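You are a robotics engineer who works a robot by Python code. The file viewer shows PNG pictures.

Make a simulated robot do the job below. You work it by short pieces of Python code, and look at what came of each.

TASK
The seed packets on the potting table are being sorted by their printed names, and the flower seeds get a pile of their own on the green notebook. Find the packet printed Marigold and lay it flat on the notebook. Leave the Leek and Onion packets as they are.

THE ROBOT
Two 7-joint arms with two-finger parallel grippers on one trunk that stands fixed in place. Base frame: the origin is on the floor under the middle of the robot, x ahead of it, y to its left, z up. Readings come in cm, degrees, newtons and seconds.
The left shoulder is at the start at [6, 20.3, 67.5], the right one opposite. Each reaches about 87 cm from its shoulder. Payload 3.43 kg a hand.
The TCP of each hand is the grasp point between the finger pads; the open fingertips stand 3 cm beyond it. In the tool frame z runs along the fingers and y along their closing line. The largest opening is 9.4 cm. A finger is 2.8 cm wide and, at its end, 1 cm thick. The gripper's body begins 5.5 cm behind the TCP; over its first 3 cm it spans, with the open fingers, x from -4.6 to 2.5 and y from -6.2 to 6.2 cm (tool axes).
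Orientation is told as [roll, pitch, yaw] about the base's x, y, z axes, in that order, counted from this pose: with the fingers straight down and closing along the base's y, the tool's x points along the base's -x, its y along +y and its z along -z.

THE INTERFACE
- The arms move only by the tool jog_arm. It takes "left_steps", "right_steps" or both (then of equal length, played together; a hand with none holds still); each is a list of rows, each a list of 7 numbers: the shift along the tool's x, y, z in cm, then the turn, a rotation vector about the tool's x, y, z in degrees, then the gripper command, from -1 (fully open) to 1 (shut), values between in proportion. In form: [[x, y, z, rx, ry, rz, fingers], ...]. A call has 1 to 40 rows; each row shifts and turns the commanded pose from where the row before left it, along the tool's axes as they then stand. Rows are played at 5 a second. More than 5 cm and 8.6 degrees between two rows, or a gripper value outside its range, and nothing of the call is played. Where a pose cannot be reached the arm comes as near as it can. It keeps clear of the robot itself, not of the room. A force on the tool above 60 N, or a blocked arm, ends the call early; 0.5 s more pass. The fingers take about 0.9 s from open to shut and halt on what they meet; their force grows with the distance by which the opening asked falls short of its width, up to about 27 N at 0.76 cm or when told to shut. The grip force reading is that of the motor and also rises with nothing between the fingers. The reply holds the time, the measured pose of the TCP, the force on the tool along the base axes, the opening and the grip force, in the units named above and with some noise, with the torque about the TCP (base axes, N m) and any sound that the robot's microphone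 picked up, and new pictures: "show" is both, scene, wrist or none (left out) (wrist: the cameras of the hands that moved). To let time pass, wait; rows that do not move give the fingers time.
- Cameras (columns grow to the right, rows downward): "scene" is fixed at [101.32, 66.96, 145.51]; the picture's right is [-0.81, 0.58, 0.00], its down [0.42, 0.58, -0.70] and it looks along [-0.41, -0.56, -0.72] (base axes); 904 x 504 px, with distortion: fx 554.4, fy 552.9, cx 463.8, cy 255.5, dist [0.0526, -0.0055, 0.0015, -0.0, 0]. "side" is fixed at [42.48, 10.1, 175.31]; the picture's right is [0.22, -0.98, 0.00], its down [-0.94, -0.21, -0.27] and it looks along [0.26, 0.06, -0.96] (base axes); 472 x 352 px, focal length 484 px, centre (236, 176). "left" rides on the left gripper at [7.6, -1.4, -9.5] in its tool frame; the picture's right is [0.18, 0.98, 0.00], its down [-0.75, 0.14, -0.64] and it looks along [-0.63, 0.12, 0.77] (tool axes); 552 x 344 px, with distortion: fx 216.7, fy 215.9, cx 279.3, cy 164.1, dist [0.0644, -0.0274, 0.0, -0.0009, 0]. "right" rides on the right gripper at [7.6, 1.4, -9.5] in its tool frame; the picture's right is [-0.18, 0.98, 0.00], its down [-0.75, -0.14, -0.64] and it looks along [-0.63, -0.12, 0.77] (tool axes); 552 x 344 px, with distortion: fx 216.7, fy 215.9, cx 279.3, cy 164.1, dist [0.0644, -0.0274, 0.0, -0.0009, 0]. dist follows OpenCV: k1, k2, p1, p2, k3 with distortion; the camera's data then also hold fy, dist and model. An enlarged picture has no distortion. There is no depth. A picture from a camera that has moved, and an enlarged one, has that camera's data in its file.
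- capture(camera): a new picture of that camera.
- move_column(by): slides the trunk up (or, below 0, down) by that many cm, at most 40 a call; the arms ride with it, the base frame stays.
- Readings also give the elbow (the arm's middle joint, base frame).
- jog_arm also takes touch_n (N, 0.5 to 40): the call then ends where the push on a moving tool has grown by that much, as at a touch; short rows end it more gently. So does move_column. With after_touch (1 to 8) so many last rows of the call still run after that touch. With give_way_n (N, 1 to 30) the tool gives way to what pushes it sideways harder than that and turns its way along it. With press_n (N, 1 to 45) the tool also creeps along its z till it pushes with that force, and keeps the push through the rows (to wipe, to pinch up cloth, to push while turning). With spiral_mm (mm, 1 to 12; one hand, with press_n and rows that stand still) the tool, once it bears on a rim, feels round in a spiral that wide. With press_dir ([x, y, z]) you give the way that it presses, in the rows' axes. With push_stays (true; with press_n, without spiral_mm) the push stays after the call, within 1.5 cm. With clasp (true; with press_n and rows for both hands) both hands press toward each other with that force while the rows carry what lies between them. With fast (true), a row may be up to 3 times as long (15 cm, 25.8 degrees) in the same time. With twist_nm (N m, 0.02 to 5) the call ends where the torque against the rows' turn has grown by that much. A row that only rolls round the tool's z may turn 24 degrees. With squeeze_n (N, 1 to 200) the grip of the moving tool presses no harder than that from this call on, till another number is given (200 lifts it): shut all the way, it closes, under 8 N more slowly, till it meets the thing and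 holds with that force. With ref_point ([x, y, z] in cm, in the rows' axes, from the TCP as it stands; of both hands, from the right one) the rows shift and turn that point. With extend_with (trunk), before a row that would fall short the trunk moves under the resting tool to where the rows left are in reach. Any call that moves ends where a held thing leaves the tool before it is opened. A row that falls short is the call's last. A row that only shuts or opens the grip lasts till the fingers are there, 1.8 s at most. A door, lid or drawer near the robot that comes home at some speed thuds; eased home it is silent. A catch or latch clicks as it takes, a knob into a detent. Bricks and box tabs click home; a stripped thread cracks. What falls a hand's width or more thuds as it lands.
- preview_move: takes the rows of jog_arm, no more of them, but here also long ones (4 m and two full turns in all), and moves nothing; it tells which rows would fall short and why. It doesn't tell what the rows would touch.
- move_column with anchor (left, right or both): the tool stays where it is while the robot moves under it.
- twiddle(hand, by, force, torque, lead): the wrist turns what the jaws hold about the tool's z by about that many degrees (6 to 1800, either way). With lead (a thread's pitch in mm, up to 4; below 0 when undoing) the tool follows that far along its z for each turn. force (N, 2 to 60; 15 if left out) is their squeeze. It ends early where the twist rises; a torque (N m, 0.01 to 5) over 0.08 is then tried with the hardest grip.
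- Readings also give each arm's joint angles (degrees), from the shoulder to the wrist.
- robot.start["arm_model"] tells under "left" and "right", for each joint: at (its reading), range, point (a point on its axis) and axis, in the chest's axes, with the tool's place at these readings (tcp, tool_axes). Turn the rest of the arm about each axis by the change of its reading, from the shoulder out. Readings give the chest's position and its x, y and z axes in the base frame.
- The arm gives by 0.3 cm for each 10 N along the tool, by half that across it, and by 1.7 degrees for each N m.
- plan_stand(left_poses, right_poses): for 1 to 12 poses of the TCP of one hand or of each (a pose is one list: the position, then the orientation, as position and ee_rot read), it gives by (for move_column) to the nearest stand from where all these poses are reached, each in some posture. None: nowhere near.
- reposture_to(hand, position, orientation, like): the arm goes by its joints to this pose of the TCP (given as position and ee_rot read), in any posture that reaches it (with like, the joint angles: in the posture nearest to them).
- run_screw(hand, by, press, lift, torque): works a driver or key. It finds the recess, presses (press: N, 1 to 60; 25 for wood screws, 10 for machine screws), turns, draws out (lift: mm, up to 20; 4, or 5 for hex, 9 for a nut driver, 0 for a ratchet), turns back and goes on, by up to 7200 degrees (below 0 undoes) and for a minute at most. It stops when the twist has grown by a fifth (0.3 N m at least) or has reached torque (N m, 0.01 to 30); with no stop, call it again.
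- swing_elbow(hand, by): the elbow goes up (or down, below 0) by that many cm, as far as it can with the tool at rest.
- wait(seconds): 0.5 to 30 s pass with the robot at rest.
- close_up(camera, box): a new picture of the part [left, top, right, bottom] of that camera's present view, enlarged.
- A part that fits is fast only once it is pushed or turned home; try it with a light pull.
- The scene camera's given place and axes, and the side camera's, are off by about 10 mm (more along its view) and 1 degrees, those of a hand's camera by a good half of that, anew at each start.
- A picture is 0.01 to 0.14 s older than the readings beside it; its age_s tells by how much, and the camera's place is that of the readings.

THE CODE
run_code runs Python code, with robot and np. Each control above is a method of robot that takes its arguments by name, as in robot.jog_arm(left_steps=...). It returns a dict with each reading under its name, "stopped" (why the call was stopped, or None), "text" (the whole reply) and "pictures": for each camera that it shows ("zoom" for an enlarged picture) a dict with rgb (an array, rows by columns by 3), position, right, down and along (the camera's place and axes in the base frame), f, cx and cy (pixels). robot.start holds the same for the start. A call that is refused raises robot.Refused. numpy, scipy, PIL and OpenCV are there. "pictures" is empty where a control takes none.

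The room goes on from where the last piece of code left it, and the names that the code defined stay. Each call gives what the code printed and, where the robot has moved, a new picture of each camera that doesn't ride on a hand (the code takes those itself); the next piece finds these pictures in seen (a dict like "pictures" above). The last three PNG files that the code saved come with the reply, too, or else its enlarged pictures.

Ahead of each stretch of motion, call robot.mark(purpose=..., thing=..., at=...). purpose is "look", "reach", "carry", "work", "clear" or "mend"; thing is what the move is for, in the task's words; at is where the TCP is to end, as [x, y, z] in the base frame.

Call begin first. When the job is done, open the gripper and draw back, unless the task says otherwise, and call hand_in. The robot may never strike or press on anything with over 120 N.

Request:
begin()

```text
The code runs in /workdir/runs/start0.
clock: 0.0
left_position: [26.81, 16.21, 96.85]
left_ee_rot: [0.0, 0.1, 0.0]
left_force: [0.2, -0.8, 0.6]
left_wrist_torque: [-0.02, -0.01, 0.02]
left_width: 9.38
left_gripper_force: 0.0
left_joint angles: [43.6, -22.9, 58.4, 83.0, -0.3, 113.8, 11.8]
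left_elbow: [-0.09, 21.83, 101.49]
right_position: [30.17, -7.83, 94.82]
right_ee_rot: [0.0, 0.0, 0.0]
right_force: [-0.6, 0.3, 0.5]
right_wrist_torque: [0.01, -0.02, -0.03]
right_width: 9.42
right_gripper_force: 0.0
right_joint angles: [-69.6, 4.1, -22.0, 80.5, -12.7, 110.2, 44.6]
right_elbow: [9.33, -27.11, 101.06]
trunk travel left (down, up): [-23.0, 2.0]
chest position: [0.17, 0.07, 67.4]
chest axes: [[1.0, -0.0002, -0.001], [0.0002, 1.0, 0.0], [0.001, 0.0, 1.0]]
at 0 s; pictures: scene, side
```

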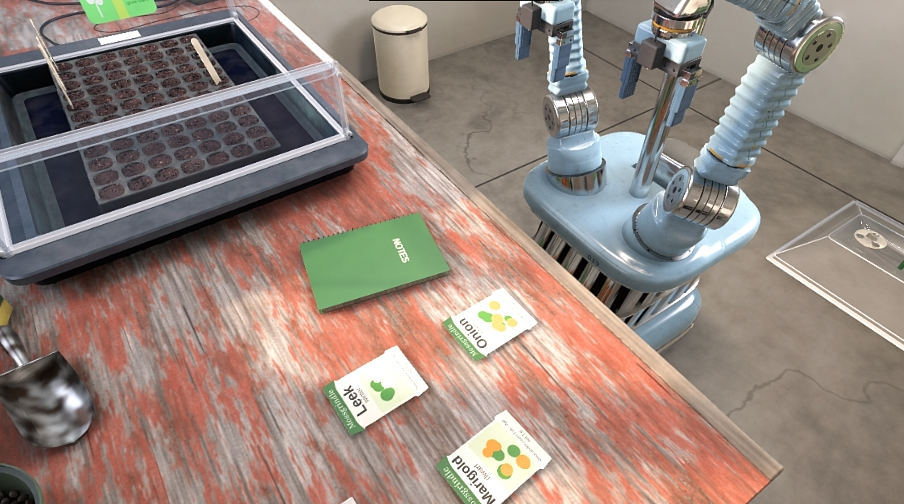

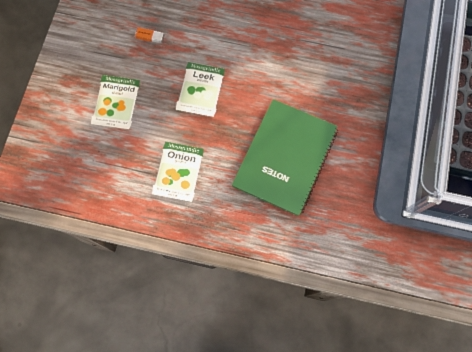

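```python
print(robot.start.keys())
print(robot.start['text'])
for k,v in robot.start['pictures'].items():
    print(k,{a:(b if a!='rgb' else b.shape) for a,b in v.items()})
print(robot.start['arm_model'])
z1=robot.close_up(camera='scene',box=[410,390,590,504])
z2=robot.close_up(camera='side',box=[70,60,170,140])
z3=robot.close_up(camera='scene',box=[280,190,560,380])
for z in (z1,z2,z3):
    print({a:(b if a!='rgb' else b.shape) for a,b in z['pictures']['zoom'].items()})
```

```text
dict_keys(['stopped', 'text', 'clock', 'left_position', 'left_ee_rot', 'left_force', 'left_wrist_torque', 'left_width', 'left_gripper_force', 'left_joint angles', 'left_elbow', 'right_position', 'right_ee_rot', 'right_force', 'right_wrist_torque', 'right_width', 'right_gripper_force', 'right_joint angles', 'right_elbow', 'trunk travel left (down, up)', 'chest position', 'chest axes', 'pictures', 'arm_model'])
clock: 0.0
left_position: [26.81, 16.21, 96.85]
left_ee_rot: [0.0, 0.1, 0.0]
left_force: [0.2, -0.8, 0.6]
left_wrist_torque: [-0.02, -0.01, 0.02]
left_width: 9.38
left_gripper_force: 0.0
left_joint angles: [43.6, -22.9, 58.4, 83.0, -0.3, 113.8, 11.8]
left_elbow: [-0.09, 21.83, 101.49]
right_position: [30.17, -7.83, 94.82]
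right_ee_rot: [0.0, 0.0, 0.0]
right_force: [-0.6, 0.3, 0.5]
right_wrist_torque: [0.01, -0.02, -0.03]
right_width: 9.42
right_gripper_force: 0.0
right_joint angles: [-69.6, 4.1, -22.0, 80.5, -12.7, 110.2, 44.6]
right_elbow: [9.33, -27.11, 101.06]
trunk travel left (down, up): [-23.0, 2.0]
chest position: [0.17, 0.07, 67.4]
chest axes: [[1.0, -0.0002, -0.001], [0.0002, 1.0, 0.0], [0.001, 0.0, 1.0]]
scene {'position': array([101.32,  66.96, 145.51]), 'right': array([-0.8113,  0.5846,  0.    ]), 'down': array([ 0.4201,  0.5831, -0.6953]), 'along': array([-0.4065, -0.5641, -0.7187]), 'f': 554.4, 'cx': 463.8, 'cy': 255.5, 'fy': 552.9, 'dist': array([ 0.0526, -0.0055,  0.0015, -0.    ,  0.    ]), 'model': 'radial', 'age_s': 0.1, 'rgb': (504, 904, 3)}
right {'position': array([ 22.55,  -6.47, 104.28]), 'right': array([1.840e-01, 9.829e-01, 2.000e-04]), 'down': array([ 0.7537, -0.1412,  0.6418]), 'along': array([ 0.6308, -0.1179, -0.7669]), 'f': 216.7, 'cx': 279.3, 'cy': 164.1, 'fy': 215.9, 'dist': array([ 0.0644, -0.0274,  0.    , -0.0009,  0.    ]), 'model': 'radial', 'age_s': 0.031, 'rgb': (344, 552, 3)}
left {'position': array([ 19.13,  14.85, 106.27]), 'right': array([-0.1834,  0.9831, -0.0012]), 'down': array([0.7555, 0.1417, 0.6396]), 'along': array([ 0.6289,  0.1164, -0.7686]), 'f': 216.7, 'cx': 279.3, 'cy': 164.1, 'fy': 215.9, 'dist': array([ 0.0644, -0.0274,  0.    , -0.0009,  0.    ]), 'model': 'radial', 'age_s': 0.021, 'rgb': (344, 552, 3)}
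side {'position': array([ 42.48,  10.1 , 175.31]), 'right': array([ 0.2158, -0.9764,  0.    ]), 'down': array([-0.9404, -0.2078, -0.2691]), 'along': array([ 0.2628,  0.0581, -0.9631]), 'f': 483.6, 'cx': 236.0, 'cy': 176.0, 'age_s': 0.097, 'rgb': (352, 472, 3)}
{'left': {'at': [43.55, -22.86, 58.39, 83.02, -0.31, 113.79, 11.85], 'range': [[-129.0, 129.0], [-84.0, 118.0], [-147.0, 147.0], [2.0, 147.0], [-164.0, 164.0], [-115.0, 115.0], [-172.0, 172.0]], 'point': [[5.95, 14.73, -15.09], [5.93, 20.28, 0.11], [3.02, 20.94, 9.97], [-0.35, 21.77, 34.02], [7.29, 20.19, 41.45], [26.57, 16.14, 50.16], [26.58, 16.14, 43.16]], 'axis': [[-0.001, 0.3429, 0.9394], [-0.6887, 0.6808, -0.2492], [0.2826, -0.0645, -0.9571], [0.2076, 0.9782, -0.0046], [-0.8952, 0.1881, -0.404], [0.2055, 0.9787, 0.0003], [-0.0007, -0.0001, 1.0]], 'slides': [False, False, False, False, False, False, False], 'tcp': [26.59, 16.14, 29.66], 'tool_axes': [[-1.0, 0.0002, -0.0007], [0.0002, 1.0, 0.0001], [0.0007, 0.0001, -1.0]]}, 'right': {'at': [-69.6, 4.11, -21.96, 80.51, -12.68, 110.19, 44.6], 'range': [[-129.0, 129.0], [-84.0, 118.0], [-147.0, 147.0], [2.0, 147.0], [-164.0, 164.0], [-115.0, 115.0], [-172.0, 172.0]], 'point': [[5.95, -14.73, -15.09], [5.93, -20.28, 0.11], [6.18, -23.16, 10.0], [9.21, -27.25, 33.76], [15.66, -22.0, 40.61], [30.04, -7.81, 48.08], [30.05, -7.81, 41.08]], 'axis': [[0.001, 0.3429, -0.9394], [-0.9374, 0.3275, 0.1186], [0.024, -0.279, 0.96], [-0.7394, 0.6414, 0.2048], [0.6676, 0.6589, 0.3466], [-0.7022, 0.712, -0.0011], [0.0019, 0.0002, -1.0]], 'slides': [False, False, False, False, False, False, False], 'tcp': [30.08, -7.8, 27.58], 'tool_axes': [[-1.0, -0.0001, -0.0019], [-0.0001, 1.0, 0.0002], [0.0019, 0.0002, -1.0]]}}
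{'position': array([101.32,  66.96, 145.51]), 'right': array([-0.8113,  0.5846,  0.    ]), 'down': array([ 0.4201,  0.5831, -0.6953]), 'along': array([-0.4065, -0.5641, -0.7187]), 'f': 2502.5, 'cx': 289.8, 'cy': -604.4, 'age_s': 0.1, 'rgb': (506, 904, 3)}
{'position': array([ 42.48,  10.1 , 175.31]), 'right': array([ 0.2158, -0.9764,  0.    ]), 'down': array([-0.9404, -0.2078, -0.2691]), 'along': array([ 0.2628,  0.0581, -0.9631]), 'f': 2127.6, 'cx': 746.4, 'cy': 510.4, 'age_s': 0.097, 'rgb': (352, 472, 3)}
{'position': array([101.32,  66.96, 145.51]), 'right': array([-0.8113,  0.5846,  0.    ]), 'down': array([ 0.4201,  0.5831, -0.6953]), 'along': array([-0.4065, -0.5641, -0.7187]), 'f': 1478.1, 'cx': 567.5, 'cy': 174.9, 'age_s': 0.1, 'rgb': (506, 904, 3)}
at 0 s; pictures: 002_zoom.png, 003_zoom.png, 004_zoom.png
```

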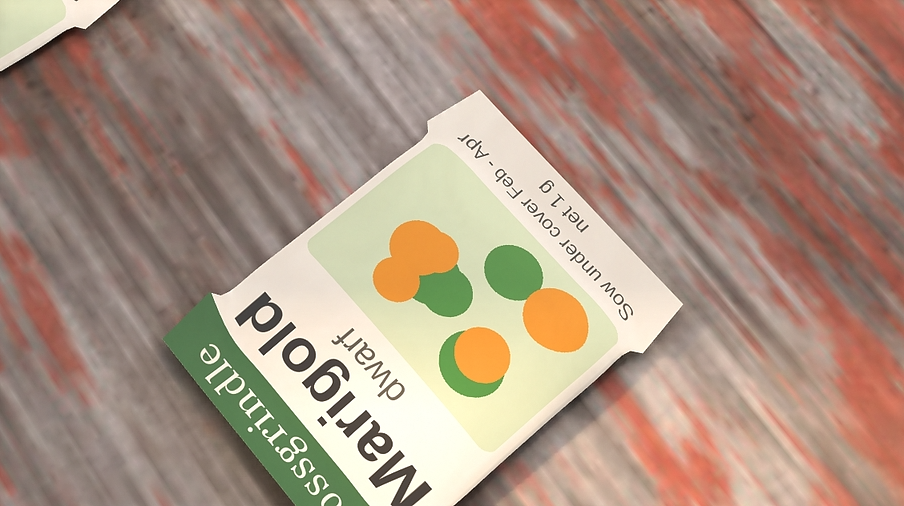

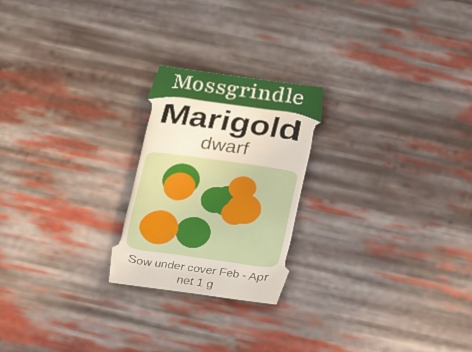

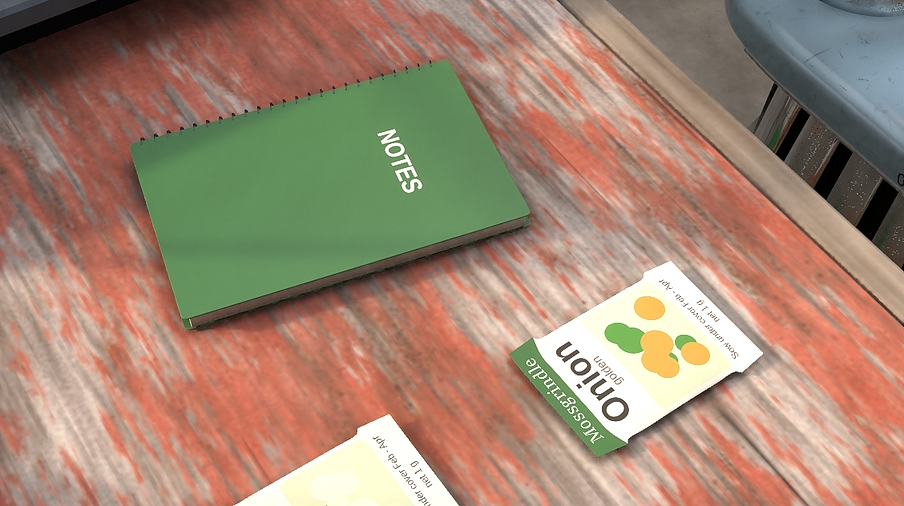

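```python
import cv2
from PIL import Image
from scipy.spatial.transform import Rotation as Rot
def ray(c,u,v):
    if 'dist' in c:
        K=np.array([[c['f'],0,c['cx']],[0,c['fy'],c['cy']],[0,0,1]])
        x,y=cv2.undistortPoints(np.array([[[u,v]]],float),K,np.array(c['dist']))[0,0]
    else:
        x,y=(u-c['cx'])/c['f'],(v-c['cy'])/c['f']
    d=np.array(c['along'])+x*np.array(c['right'])+y*np.array(c['down'])
    return np.array(c['position']),d/np.linalg.norm(d)
def tri(*rs):
    A=np.zeros((3,3));b=np.zeros(3)
    for o,d in rs:
        M=np.eye(3)-np.outer(d,d);A+=M;b+=M@o
    p=np.linalg.solve(A,b)
    return p,[np.linalg.norm(np.cross(p-o,d)) for o,d in rs]
def onz(c,u,v,z):
    o,d=ray(c,u,v);return o+d*(z-o[2])/d[2]
def proj(c,p):
    q=np.array(p)-c['position']; x=q@c['right']/(q@c['along']); y=q@c['down']/(q@c['along'])
    if 'dist' in c:
        K=np.array([[c['f'],0,c['cx']],[0,c['fy'],c['cy']],[0,0,1]])
        return cv2.projectPoints(np.array([[x,y,1.]]),np.zeros(3),np.zeros(3),K,np.array(c['dist']))[0][0,0]
    return np.array([c['cx']+c['f']*x,c['cy']+c['f']*y])
np.set_printoptions(precision=2,suppress=True)
Z1,Z2,Z3=[z['pictures']['zoom'] for z in (z1,z2,z3)]
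for n,a,b in [('BR',(479,90),(277,305)),('BL',(683,304),(108,282)),('TR',(163,340),(324,87)),('green',(513,272),(194,232)),('orange',(555,320),(158,227)),('or2',(482,355),(179,186)),('or3',(396,279),(242,189))]:
    print(n,*tri(ray(Z1,*a),ray(Z2,*b)))
z4=robot.close_up(camera='side',box=[140,85,350,230]);Z4=z4['pictures']['zoom']
Image.fromarray(Z4['rgb']).resize((944,704),Image.LANCZOS).save('a.png')
Image.fromarray(robot.start['pictures']['left']['rgb']).resize((1104,688),Image.LANCZOS).save('b.png')
Image.fromarray(robot.start['pictures']['right']['rgb']).resize((1104,688),Image.LANCZOS).save('c.png')
```

```text
BR [74.76 40.49 77.35] [np.float64(0.4225012303117181), np.float64(0.422501230311711)]
BL [74.17 48.96 77.22] [np.float64(0.4545594431739814), np.float64(0.454559443173969)]
TR [86.64 41.36 77.44] [np.float64(0.4606010997884244), np.float64(0.4606010997884138)]
green [77.56 45.51 77.48] [np.float64(0.4349991733073256), np.float64(0.43499917330731225)]
orange [77.46 47.3  77.47] [np.float64(0.476755593788131), np.float64(0.47675559378811794)]
or2 [79.77 46.9  77.55] [np.float64(0.4627353038006976), np.float64(0.46273530380071304)]
or3 [80.34 43.79 77.51] [np.float64(0.4909867125861518), np.float64(0.49098671258616755)]
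at 0 s; pictures: a.png, b.png, c.png
```

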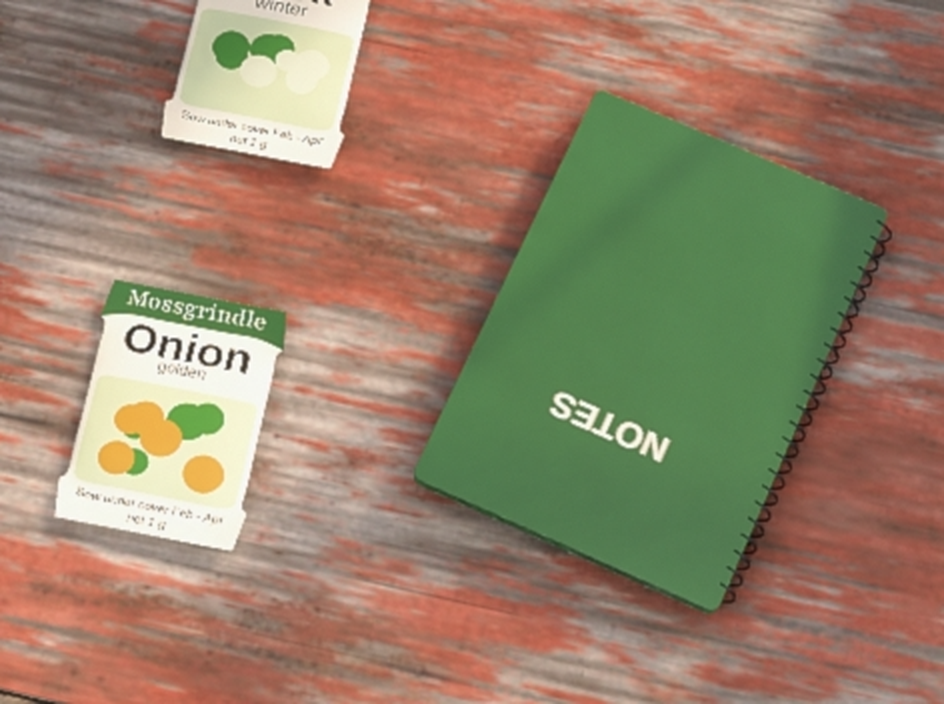

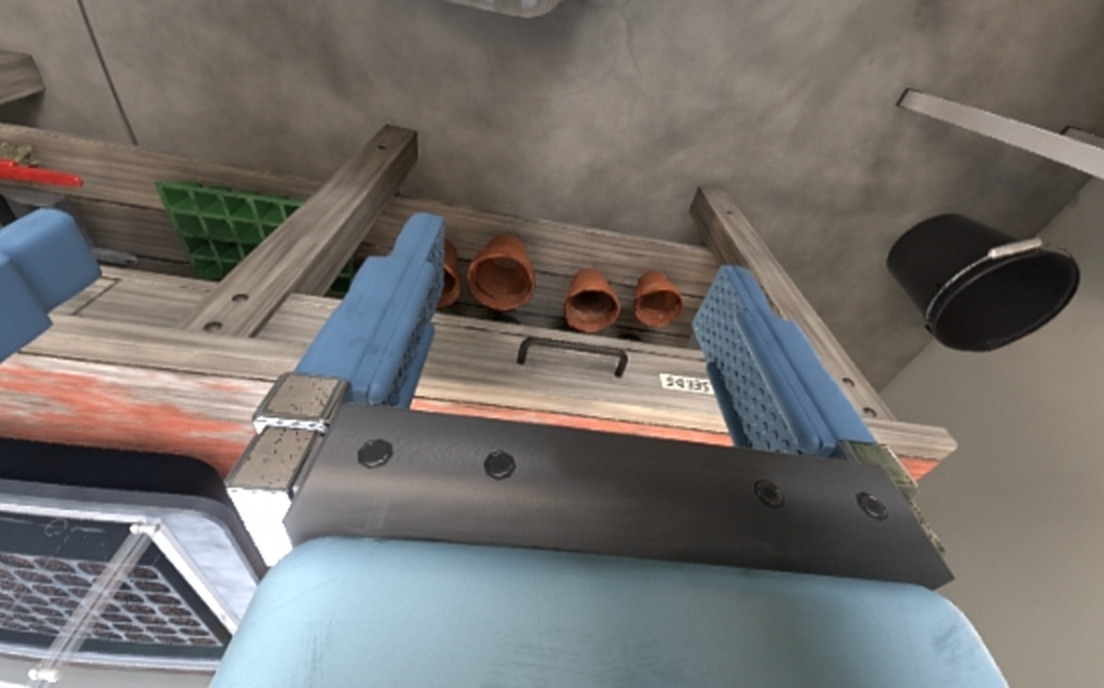

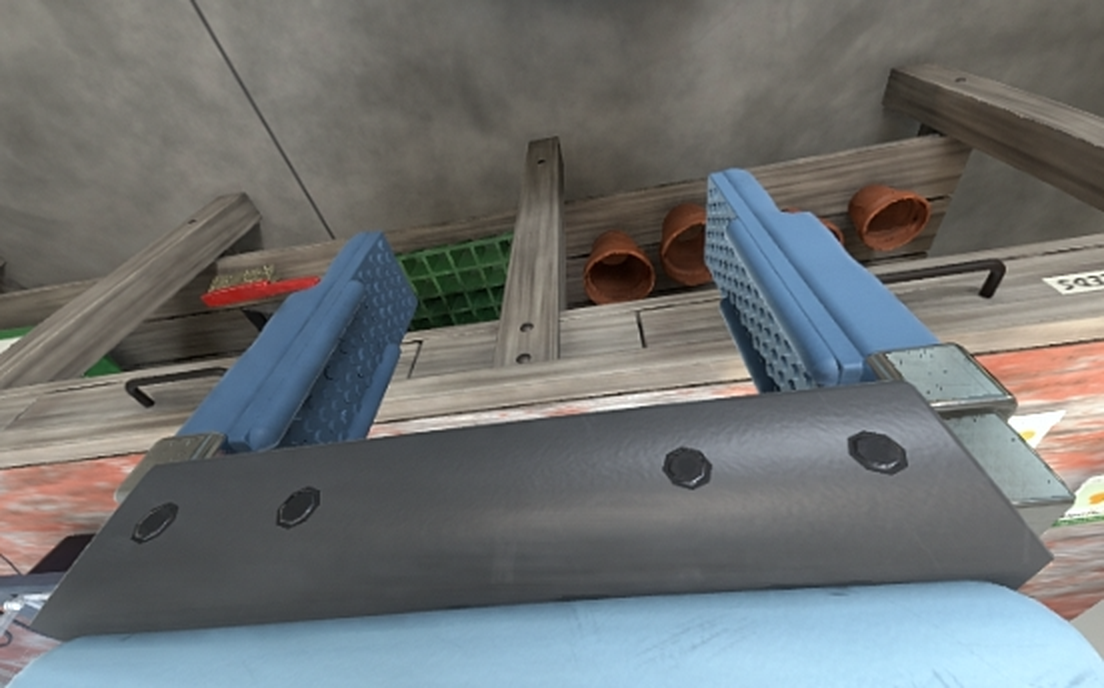

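```python
for n,a,b in [('TL',(181,318),(597,90)),('TR',(131,145),(888,210)),('BR',(447,59),(718,606)),('BL',(530,212),(414,476)),
 ('onBR',(669,261),(234,550)),('onBL',(763,353),(54,516)),('onTR',(510,353),(286,312)),('onTL',(598,457),(114,280)),('leekBR',(389,415),(333,168))]:
    print(n,*tri(ray(Z3,*a),ray(Z4,b[0]/2,b[1]/2)))
for p in [(159,66),(324,87),(277,305),(108,282),(150,104),(316,128),(285,264),(119,240),(135,170),(301,196)]:
    print(p,onz(Z2,*p,77.4))
for pitch in (-30,-35,-40,-45,-50,-55,-60):
    th=np.radians(-pitch)
    for tipx in (78,80.4):
        p=[tipx-3*np.sin(th),45,77+3*np.cos(th)+1.4*np.sin(th)]
        r=robot.plan_stand(left_poses=[p+[0,pitch,4]])
        print(pitch,tipx,r['text'])
z5=robot.close_up(camera='scene',box=[480,440,570,504])
z6=robot.close_up(camera='scene',box=[430,280,550,370])
z7=robot.close_up(camera='scene',box=[310,340,440,440])
```

```text
TL [87.9  11.52 78.93] [np.float64(0.5951973575701719), np.float64(0.5951973575701952)]
TR [84.54 -3.04 79.22] [np.float64(0.4321667382929709), np.float64(0.4321667382929732)]
BR [63.89  1.46 79.15] [np.float64(0.22321358107730188), np.float64(0.2232135810773081)]
BL [67.03 16.06 78.74] [np.float64(0.360859586296542), np.float64(0.3608595862965307)]
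onBR [62.03 23.45 77.74] [np.float64(0.31472790370340537), np.float64(0.3147279037034074)]
onBL [61.85 31.94 77.56] [np.float64(0.3555835575894916), np.float64(0.355583557589487)]
onTR [73.76 23.75 77.94] [np.float64(0.3775996615448906), np.float64(0.37759966154487595)]
onTL [73.68 32.13 77.63] [np.float64(0.42282422810259573), np.float64(0.4228242281026215)]
leekBR [81.47 23.28 77.75] [np.float64(0.398358740230346), np.float64(0.39835874023036033)]
(159, 66) [85.63 50.16 77.4 ]
(324, 87) [86.3  41.67 77.4 ]
(277, 305) [74.45 40.77 77.4 ]
(108, 282) [73.82 49.23 77.4 ]
(150, 104) [83.5 50.  77.4]
(316, 128) [84.03 41.46 77.4 ]
(285, 264) [76.62 40.98 77.4 ]
(119, 240) [76.07 49.36 77.4 ]
(135, 170) [79.86 49.68 77.4 ]
(301, 196) [80.29 41.19 77.4 ]
-30 78 by: None
-30 80.4 by: None
-35 78 by: None
-35 80.4 by: None
-40 78 by: None
-40 80.4 by: None
-45 78 by: None
-45 80.4 by: None
-50 78 by: None
-50 80.4 by: None
-55 78 by: 0.0
-55 80.4 by: None
-60 78 by: 0.0
-60 80.4 by: None
at 0 s; pictures: scene, side, 020_zoom.png, 021_zoom.png, 022_zoom.png
```

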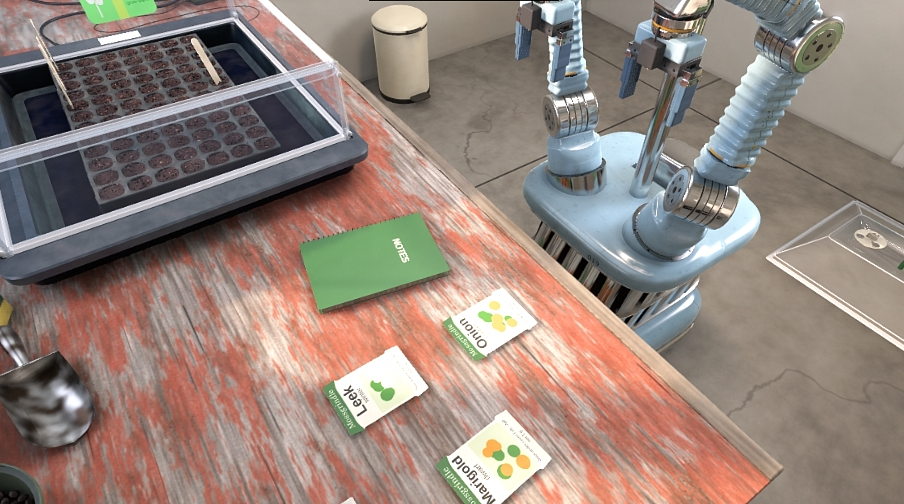

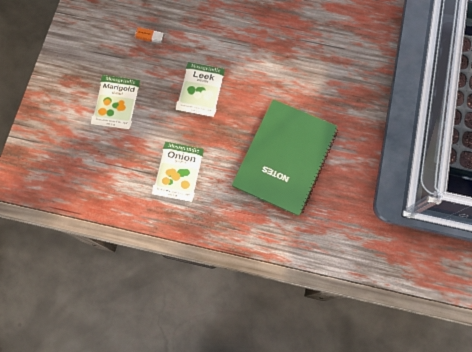

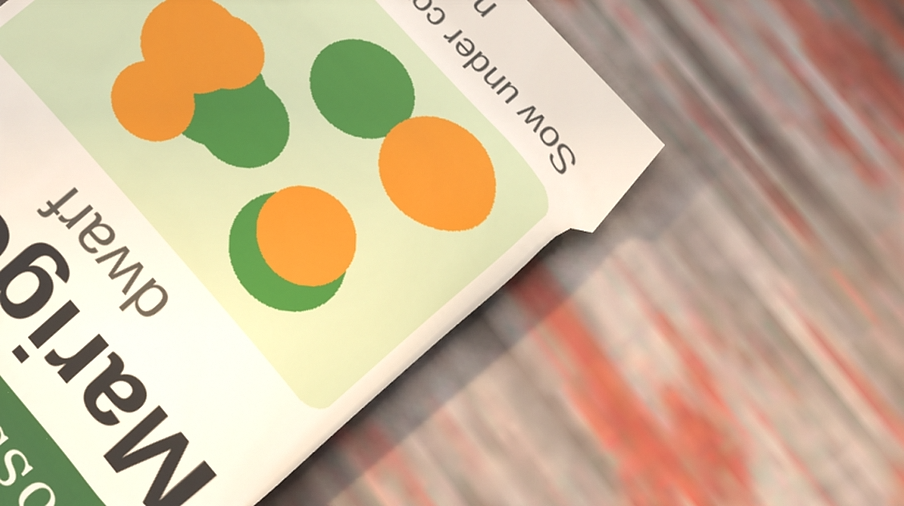

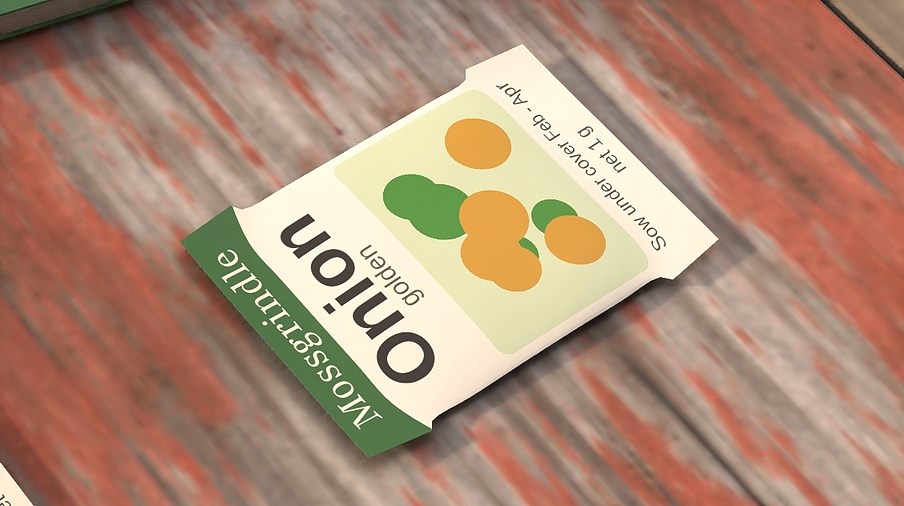

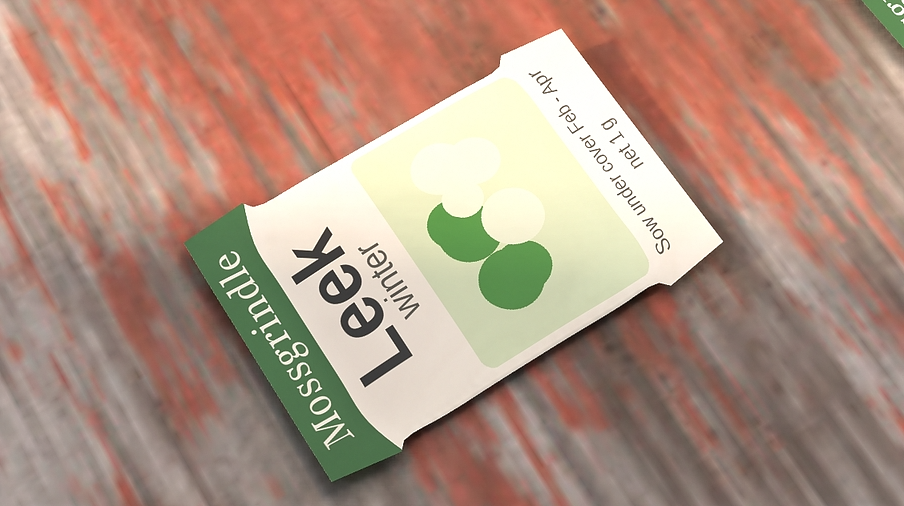

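```python
z8=robot.close_up(camera='scene',box=[500,0,740,135])
z9=robot.close_up(camera='scene',box=[660,390,820,504])
z10=robot.close_up(camera='side',box=[0,150,200,300])
AM=robot.start['arm_model']['left']
CH=np.array(robot.start['chest position']);CA=np.array(robot.start['chest axes'])
def fk(q,dz=0,pts=False):
    R=np.eye(3);t=np.zeros(3);P=[]
    for i in range(7):
        a=np.array(AM['axis'][i]);a=a/np.linalg.norm(a);p=np.array(AM['point'][i])
        P.append(R@p+t)
        Ri=Rot.from_rotvec(a*np.radians(q[i]-AM['at'][i])).as_matrix()
        t=t+R@(p-Ri@p);R=R@Ri
    tcp=R@np.array(AM['tcp'])+t; T=R@np.array(AM['tool_axes']).T
    o=CH+[0,0,dz]
    if pts: return [o+CA.T@p for p in P]
    return o+CA.T@tcp,CA.T@T
R0=np.diag([-1.,1,-1])
def RR(rpy): return Rot.from_euler('xyz',rpy,degrees=True).as_matrix()@R0
def RPY(R): return Rot.from_matrix(R@R0.T).as_euler('xyz',degrees=True)
def lean(th,yaw,flip=False):
    R=RR([0,-th,yaw])
    return R@np.diag([-1.,-1,1]) if flip else R
print(fk(AM['at']))
from scipy.optimize import least_squares
rg=np.array(AM['range'])
def ik(p,R,q0,dz=0):
    def f(q):
        a,b=fk(q,dz)
        return np.r_[a-p,20*Rot.from_matrix(b@R.T).as_rotvec(),0.0005*(q-q0)]
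    s=least_squares(f,np.clip(q0,rg[:,0]+1,rg[:,1]-1),bounds=(rg[:,0],rg[:,1]))
    return s.x,np.linalg.norm(s.fun[:6])
q0=np.array(AM['at'])
for th in (45,50,55,60):
  for tipx in (78,80.2):
    t=np.radians(th);p=np.array([tipx-3*np.sin(t),45,77+3*np.cos(t)+1.4*np.sin(t)])
    for dz in (0,2):
        q,e=ik(p,lean(th,4),np.array([10,50,20,30,0,60,10.]),dz);print(th,tipx,dz,q,round(e,2))
```

```text
(array([26.79, 16.2 , 97.03]), array([[-1.,  0., -0.],
       [ 0.,  1.,  0.],
       [ 0.,  0., -1.]]))
45 78 0 [ 15.32  47.17   8.73  25.79 -16.45  58.5  -14.41] 0.0
45 78 2 [ 16.89  44.41   9.37  34.77 -17.06  52.45 -13.23] 0.0
45 80.2 0 [ 13.47  54.53   6.41  12.65 -14.48  61.94 -16.04] 1.02
45 80.2 2 [ 14.13  55.88   6.75  12.65 -14.39  61.63 -16.44] 0.47
50 78 0 [ 18.21  39.89  10.85  42.28 -16.96  44.86 -12.77] 0.0
50 78 2 [ 19.38  39.14  11.04  47.12 -17.18  40.8  -12.35] 0.0
50 80.2 0 [ 15.56  49.28   9.49  24.36 -15.65  53.   -15.31] 0.0
50 80.2 2 [ 17.19  46.46  10.18  33.52 -16.4   46.83 -14.12] 0.0
55 78 0 [ 20.71  35.99  12.52  52.1  -16.75  34.34 -12.56] 0.0
55 78 2 [ 21.76  35.88  12.65  55.75 -16.94  30.81 -12.38] 0.0
55 80.2 0 [ 18.61  42.13  11.8   41.05 -16.4   39.1  -13.77] 0.0
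55 80.2 2 [ 19.81  41.48  12.07  45.75 -16.71  35.1  -13.37] 0.0
60 78 0 [ 23.33  33.48  14.53  59.53 -16.43  24.84 -13.02] 0.0
60 78 2 [ 24.4   33.75  14.75  62.52 -16.75  21.62 -12.93] 0.0
60 80.2 0 [ 21.26  38.61  13.84  50.57 -16.46  28.59 -13.69] 0.0
60 80.2 2 [ 22.38  38.59  14.1   54.07 -16.79  25.16 -13.5 ] 0.0
at 0 s; pictures: 024_zoom.png, 025_zoom.png, 026_zoom.png
```

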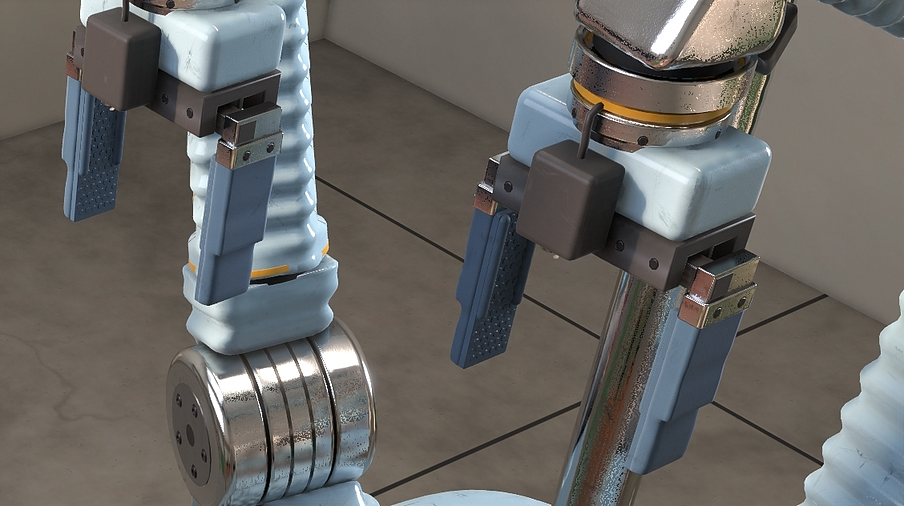

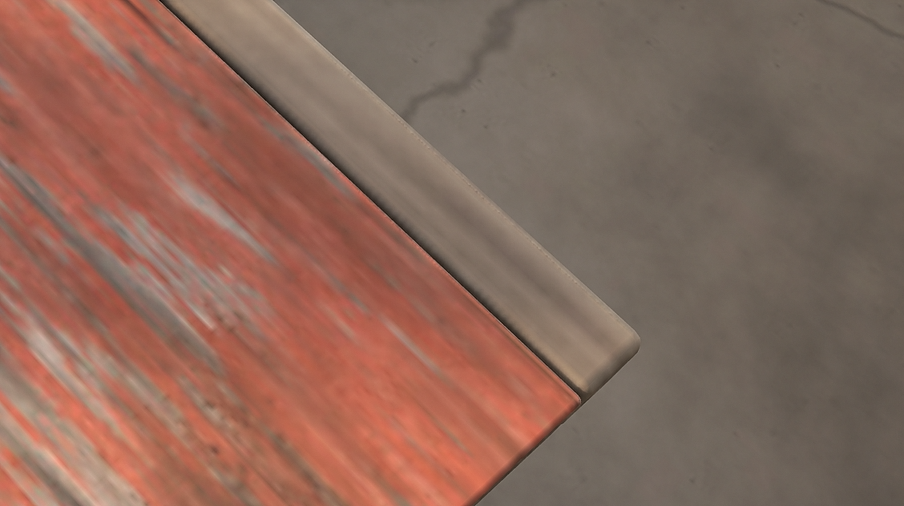

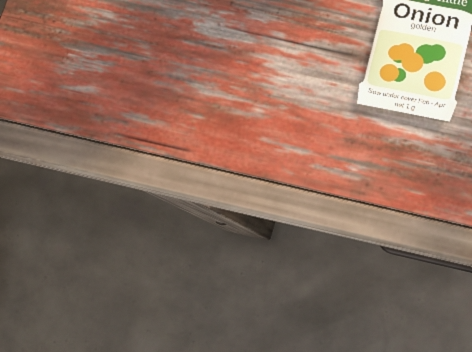

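```python
Z8,Z9,Z10=[z['pictures']['zoom'] for z in (z8,z9,z10)]
S=robot.start['pictures']
print('cam L',proj(Z8,S['left']['position']),'cam R',proj(Z8,S['right']['position']))
for h in ('left','right'):
    p=np.array(robot.start[h+'_position'])
    for dx in (1.4,-1.4):
        for dy in (-4.7,5.7):
            print(h,dx,dy,proj(Z8,p+[dx,dy,-3]))
print(onz(Z9,582,402,77),onz(Z9,641,342,77),onz(Z9,160,0,77),onz(Z10,0,121,77),onz(Z10,472,229,77))
a=robot.close_up(camera='left',box=[420,190,510,250])
b=robot.close_up(camera='right',box=[452,195,552,275])
c=robot.close_up(camera='left',box=[170,85,410,235])
ZA,ZB,ZC=[z['pictures']['zoom'] for z in (a,b,c)]
for n,z in zip('abc',(ZA,ZB,ZC)):
    print(z['rgb'].shape)
    Image.fromarray(z['rgb']).resize((z['rgb'].shape[1]*2,z['rgb'].shape[0]*2),Image.LANCZOS).save(n+'.png')
```

```text
cam L [702.77  91.97] cam R [296.21  -1.8 ]
left 1.4 -4.7 [443.8  378.51]
left 1.4 5.7 [618.05 479.2 ]
left -1.4 -4.7 [485.09 360.36]
left -1.4 5.7 [659.81 458.68]
right 1.4 -4.7 [ 59.89 239.71]
right 1.4 5.7 [190.41 319.72]
right -1.4 -4.7 [100.04 225.15]
right -1.4 5.7 [231.38 303.52]
[54.75 65.9  77.  ] [51.89 65.87 77.  ] [54.23 50.72 77.  ] [53.32 62.77 77.  ] [53.07 19.68 77.  ]
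(347, 552, 3)
(347, 552, 3)
(347, 552, 3)
at 0 s; pictures: a.png, b.png, c.png
```

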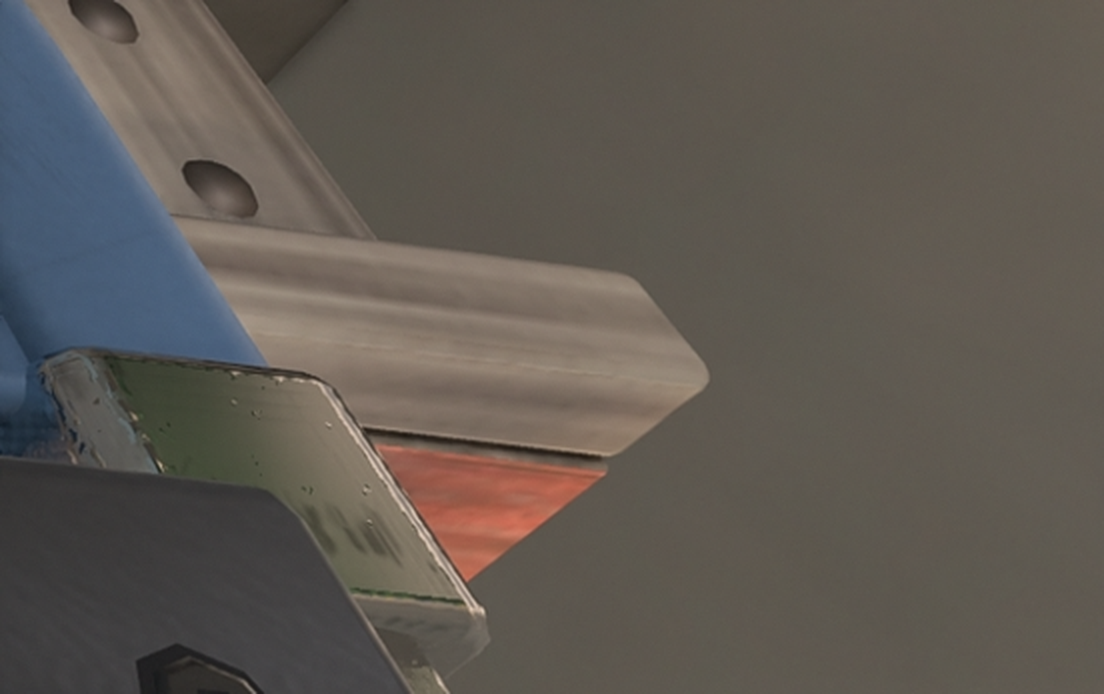

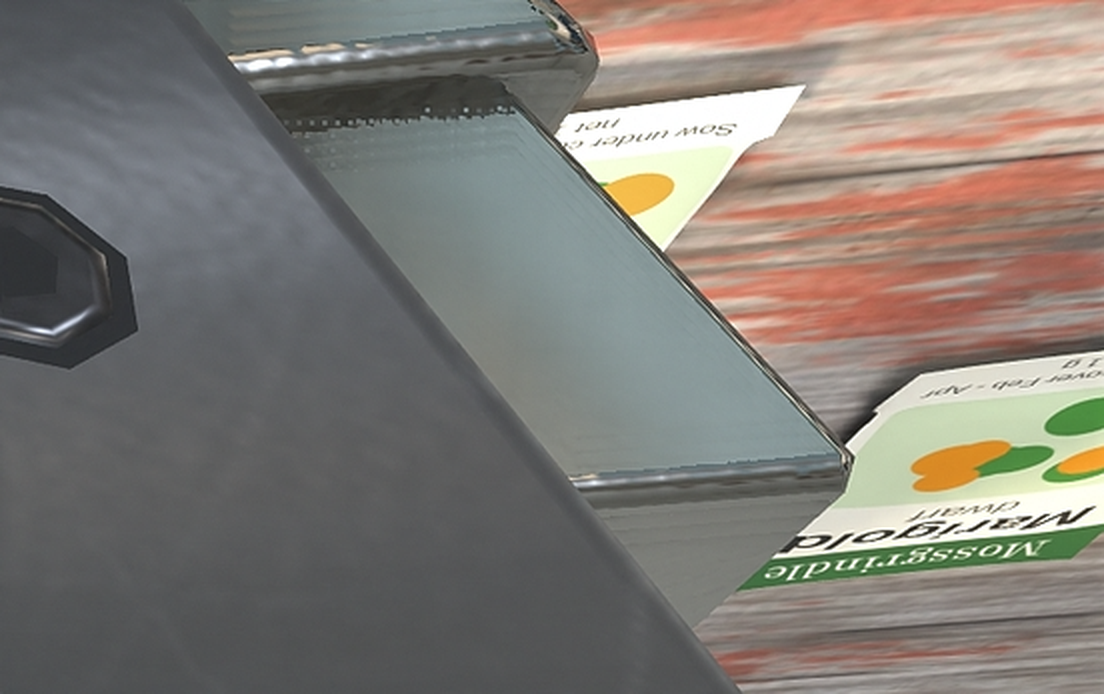

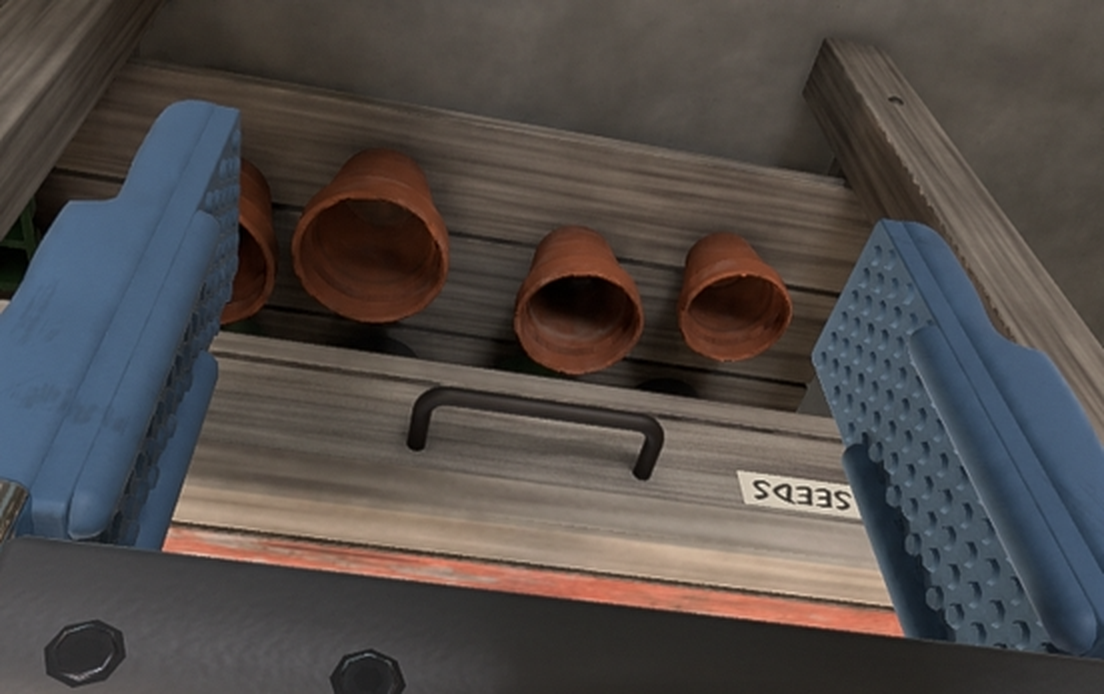

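```python
def adj(c,x):
    c=dict(c);R=Rot.from_rotvec(np.radians(x[3:6])).as_matrix()
    c['position']=np.array(c['position'])+x[:3]
    for k in ('right','down','along'): c[k]=R@np.array(c[k])
    return c
h=lambda u,v:(u/2,v/2)
# cam index: 0 scene 1 side 2 left 3 right
OBS={'mBR':[(0,Z1,(479,90)),(1,Z2,(277,305)),(3,ZB,h(920,374))],
'mBL':[(0,Z1,(683,304)),(1,Z2,(108,282))],
'mTR':[(0,Z1,(163,340)),(1,Z2,(324,87))],
'mTL':[(1,Z2,(159,66)),(3,ZB,h(1074,557))],
'nTL':[(0,Z3,(181,318)),(1,Z4,h(597,90))],'nTR':[(0,Z3,(131,145)),(1,Z4,h(888,210))],
'nBR':[(0,Z3,(447,59)),(1,Z4,h(718,612))],'nBL':[(0,Z3,(530,212)),(1,Z4,h(414,476))],
'oBR':[(0,Z3,(669,261)),(1,Z4,h(234,550))],'oBL':[(0,Z3,(763,353)),(1,Z4,h(54,516)),(3,ZB,h(805,85))],
'oTR':[(0,Z3,(510,353)),(1,Z4,h(286,312))],'oTL':[(0,Z3,(598,457)),(1,Z4,h(114,280))],
'lBR':[(0,Z3,(389,415)),(1,Z4,h(333,168))],
'tc1':[(0,Z9,(581,401)),(2,ZA,h(607,469))],'tc2':[(0,Z9,(640,340)),(2,ZA,h(710,382))]}
LP=np.array(robot.start['left_position']);RP=np.array(robot.start['right_position'])
KN=[(0,Z8,LP+[1.3,-4.7,-3],(464,368)),(0,Z8,LP+[-1.3,-4.7,-3],(504,351)),
(0,Z8,RP+[1.3,-4.7,-3],(74,222)),(0,Z8,RP+[-1.3,-4.7,-3],(115,208)),
(2,ZC,LP+[-1.4,4.7,-3],h(879,221)),(2,ZC,LP+[1.4,4.7,-3],h(811,356)),(2,ZC,LP+[-1.4,-4.7,-3],h(240,110))]
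for k in KN: print(proj(k[1],k[2]),k[3])
names=list(OBS)
P0=np.array([tri(*[ray(c,*uv) for _,c,uv in OBS[n]])[0] for n in names])
def res(x):
    X=x[:24].reshape(4,6);P=dict(zip(names,x[24:].reshape(-1,3)));r=[]
    r+=list((X/np.array([[.7]*6,[.7]*6,[.4]*6,[.4]*6])).ravel())
    for n in names:
        for i,c,uv in OBS[n]:
            r+=list((proj(adj(c,X[i]),P[n])-uv)/c['f']/0.001)
    for i,c,p,uv in KN:
        r+=list((proj(adj(c,X[i]),p)-uv)/c['f']*np.linalg.norm(p-c['position'])/0.15)
    zs=np.array([P[n][2] for n in names if n[0] in 'mol']);r+=list((zs-zs.mean())/0.1)
    zn=np.array([P[n][2] for n in names if n[0]=='n']);r+=list((zn-zn.mean())/0.1)
    r.append((P['tc1'][2]-zs.mean()+0.5)/0.3)
    return np.array(r)
s=least_squares(res,np.r_[np.zeros(24),P0.ravel()])
X=s.x[:24].reshape(4,6);P=dict(zip(names,s.x[24:].reshape(-1,3)))
sd=np.sqrt(np.diag(np.linalg.inv(s.jac.T@s.jac)))
print(s.cost,X)
for i,n in enumerate(names): print(n,P[n],sd[24+3*i:27+3*i])
```

```text
[445.29 377.86] (464, 368)
[483.63 361.  ] (504, 351)
[ 61.33 239.18] (74, 222)
[ 98.62 225.66] (115, 208)
[422.38  99.78] (439.5, 110.5)
[387.4  175.51] (405.5, 178.0)
[82.33 41.8 ] (120.0, 55.0)
11.198997762150212 [[-0.19 -0.65 -0.42  0.6   0.11  0.49]
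 [ 0.31 -0.08 -0.3  -0.06 -0.33 -0.19]
 [-0.37 -0.86  0.35  0.17 -0.07  0.15]
 [ 0.24 -0.4  -0.22 -0.29 -0.01 -0.37]]
mBR [75.31 40.38 77.64] [0.3  0.26 0.29]
mBL [74.7  48.75 77.64] [0.32 0.27 0.31]
mTR [87.07 41.28 77.64] [0.34 0.29 0.31]
mTL [86.46 49.69 77.63] [0.37 0.32 0.32]
nTL [88.51 11.45 78.45] [0.29 0.35 0.31]
nTR [85.22 -3.19 78.45] [0.27 0.4  0.31]
nBR [64.4   1.26 78.41] [0.24 0.33 0.3 ]
nBL [67.68 16.01 78.44] [0.25 0.28 0.3 ]
oBR [62.69 23.4  77.64] [0.25 0.26 0.29]
oBL [62.5  31.87 77.65] [0.26 0.24 0.27]
oTR [74.34 23.69 77.7 ] [0.27 0.28 0.3 ]
oTL [74.25 32.06 77.65] [0.28 0.27 0.3 ]
lBR [82.02 23.27 77.62] [0.29 0.3  0.3 ]
tc1 [54.69 65.54 77.04] [0.31 0.29 0.3 ]
tc2 [51.78 65.47 76.99] [0.3  0.29 0.29]
at 0 s; pictures: none, as the robot has not moved
```

```python
def rows_from(p0,Ra,poses,g):
    rows=[];p=np.array(p0,float);R=Ra
    for i,(pn,Rn) in enumerate(poses):
        gi=g[i] if hasattr(g,'__len__') else g
        rows.append([float(v) for v in np.r_[R.T@(pn-p),np.degrees(Rot.from_matrix(R.T@Rn).as_rotvec()),gi]])
        p=np.array(pn,float);R=Rn
    return rows
def ori(th,yaw,roll=0): return RR([0,-th,yaw])@Rot.from_euler('z',roll,degrees=True).as_matrix()
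def tcp_for(low,th,yaw):
    # low: where the fingertips' lowest corners are to be (mid-point)
    R=ori(th,yaw);return np.array(low,float)-R@np.array([1.4,0,3])
Rs=RR(robot.start['left_ee_rot'])
for roll in (0,180,-180):
  for th,lx in ((45,77.5),(50,78),(50,79),(55,79),(55,80),(60,80)):
    g=tcp_for([lx,44.9,77.2],th,4.4);pre=g+[-5,0,7]
    N=26
    poses=[(LP+(pre-LP)*t,ori(th*t,4.4*t,roll*t)) for t in np.linspace(0,1,N+1)[1:]]+[(pre+(g-pre)*t,ori(th,4.4,roll)) for t in (.25,.5,.75,1)]
    r=robot.preview_move(left_steps=rows_from(LP,Rs,poses,-1))
    print(roll,th,lx,g,r['text'])
print(r.keys())
```

```text
0 45 77.5 [76.37 44.81 80.31] every row is in reach
0 50 78 [76.61 44.79 80.2 ] every row is in reach
0 50 79 [77.61 44.79 80.2 ] every row is in reach
0 55 79 [77.35 44.77 80.07] every row is in reach
0 55 80 [78.35 44.77 80.07] every row is in reach
0 60 80 [78.11 44.75 79.91] every row is in reach
180 45 77.5 [76.37 44.81 80.31] left hand would fall short: row 26 (row 26: joint 7 at its end (1 is at the shoulder); short by 1.8 cm and 6.0 degrees; another posture of the arm reaches the last pose; with extend_with the robot looks for a place from which the rows are in reach)
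180 50 78 [76.61 44.79 80.2 ] left hand would fall short: row 26, 30 (row 26: joint 7 at its end (1 is at the shoulder); short by 0.7 cm and 2.0 degrees; another posture of the arm reaches the last pose; with extend_with the robot looks for a place from which the rows are in reach)
180 50 79 [77.61 44.79 80.2 ] left hand would fall short: row 26 (row 26: joint 7 at its end (1 is at the shoulder); short by 1.6 cm and 5.0 degrees; another posture of the arm reaches the last pose; with extend_with the robot looks for a place from which the rows are in reach)
180 55 79 [77.35 44.77 80.07] left hand would fall short: row 29 (row 29: joint 7 at its end (1 is at the shoulder); short by 0.4 cm and 0.0 degrees; another posture of the arm reaches the last pose; with extend_with the robot looks for a place from which the rows are in reach)
180 55 80 [78.35 44.77 80.07] left hand would fall short: row 26, 30 (row 26: joint 7 at its end (1 is at the shoulder); short by 0.5 cm and 2.0 degrees; another posture of the arm reaches the last pose; with extend_with the robot looks for a place from which the rows are in reach)
180 60 80 [78.11 44.75 79.91] every row is in reach
-180 45 77.5 [76.37 44.81 80.31] every row is in reach
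-180 50 78 [76.61 44.79 80.2 ] every row is in reach
-180 50 79 [77.61 44.79 80.2 ] every row is in reach
-180 55 79 [77.35 44.77 80.07] every row is in reach
-180 55 80 [78.35 44.77 80.07] every row is in reach
-180 60 80 [78.11 44.75 79.91] every row is in reach
dict_keys(['stopped', 'text', 'every row is in reach', 'pictures'])
at 0 s; pictures: scene, side
```

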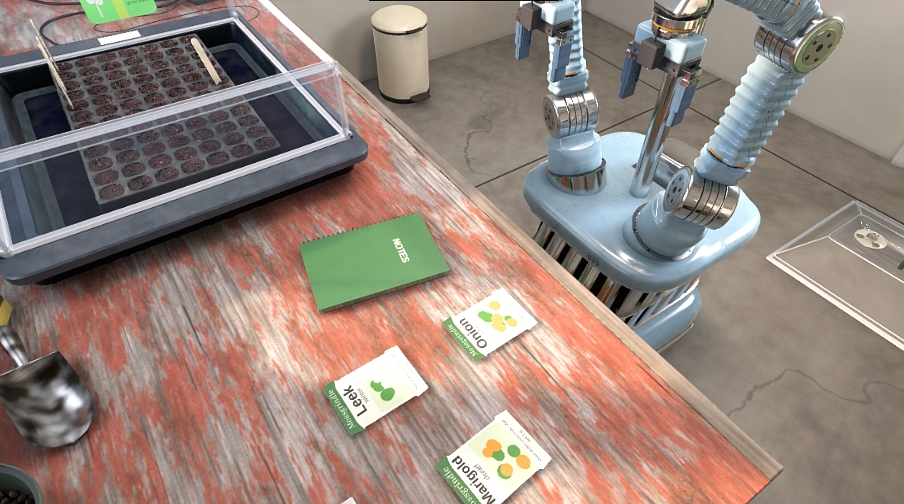

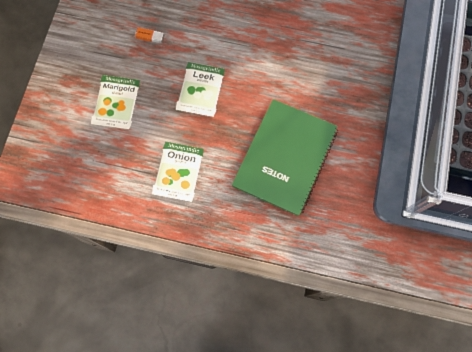

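```python
def whole(th,lx,roll,pyaw,pre_off=(-6,0,6)):
    g=tcp_for([lx,44.9,77.2],th,4.4);pre=g+pre_off
    N=23
    poses=[(LP+(pre-LP)*t,ori(th*t,4.4*t,roll*t)) for t in np.linspace(0,1,N+1)[1:]]+[(pre+(g-pre)*t,ori(th,4.4,roll)) for t in (.33,.66,1)]
    off=80.9-lx;d=np.array([np.cos(np.radians(pyaw)),np.sin(np.radians(pyaw)),0])
    e=tcp_for(np.array([76.45,6.4,78.55])-off*d,th,pyaw)
    up=g+[-4,-2,5];up2=e+[0,0,4]
    poses+=[(g+(up-g)*t,ori(th,4.4,roll)) for t in (.5,1)]
    poses+=[(up+(up2-up)*t,ori(th,4.4+(pyaw-4.4)*t,roll)) for t in np.linspace(0,1,11)[1:]]+[(e,ori(th,pyaw,roll))]
    return robot.preview_move(left_steps=rows_from(LP,Rs,poses,-1))['text']
for th,lx in ((38,77.5),(40,77.5),(42,77.5),(42,78.5),(45,78.5),(45,79.5),(48,79.5),(50,80)):
    print(0,th,lx,whole(th,lx,0,-12.3))
for th,lx in ((50,79),(55,80),(55,80.9)):
  for py in (-12.3,-18,-24):
    print(-180,th,lx,py,whole(th,lx,-180,py))
```

```text
0 38 77.5 left hand would fall short: row 23, 24, 25, 26 (row 23: the arm is stretched; short by 1.6 cm and 1.0 degrees; another posture of the arm reaches the last pose; with extend_with the robot looks for a place from which the rows are in reach)
0 40 77.5 left hand would fall short: row 24, 25, 26 (row 24: the arm is stretched; short by 2.3 cm and 0.0 degrees; another posture of the arm reaches the last pose; with extend_with the robot looks for a place from which the rows are in reach)
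0 42 77.5 left hand would fall short: row 25, 26 (row 25: the arm is stretched; short by 1.3 cm and 0.0 degrees; another posture of the arm reaches the last pose; with extend_with the robot looks for a place from which the rows are in reach)
0 42 78.5 left hand would fall short: row 24, 25, 26 (row 24: the arm is stretched; short by 2.3 cm and 0.0 degrees; another posture of the arm reaches the last pose; with extend_with the robot looks for a place from which the rows are in reach)
0 45 78.5 left hand would fall short: row 26 (row 26: the arm is stretched; short by 2.9 cm and 0.0 degrees; another posture of the arm reaches the last pose; with extend_with the robot looks for a place from which the rows are in reach)
0 45 79.5 left hand would fall short: row 25, 26 (row 25: the arm is stretched; short by 2.8 cm and 0.0 degrees; another posture of the arm reaches the last pose; with extend_with the robot looks for a place from which the rows are in reach)
0 48 79.5 left hand would fall short: row 26 (row 26: the arm is stretched; short by 1.9 cm and 0.0 degrees; another posture of the arm reaches the last pose; with extend_with the robot looks for a place from which the rows are in reach)
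0 50 80 left hand would fall short: row 26 (row 26: the arm is stretched; short by 0.9 cm and 0.0 degrees; another posture of the arm reaches the last pose; with extend_with the robot looks for a place from which the rows are in reach)
-180 50 79 -12.3 every row is in reach
-180 50 79 -18 every row is in reach
-180 50 79 -24 every row is in reach
-180 55 80 -12.3 every row is in reach
-180 55 80 -18 every row is in reach
-180 55 80 -24 every row is in reach
-180 55 80.9 -12.3 every row is in reach
-180 55 80.9 -18 every row is in reach
-180 55 80.9 -24 every row is in reach
at 0 s; pictures: scene, side
```

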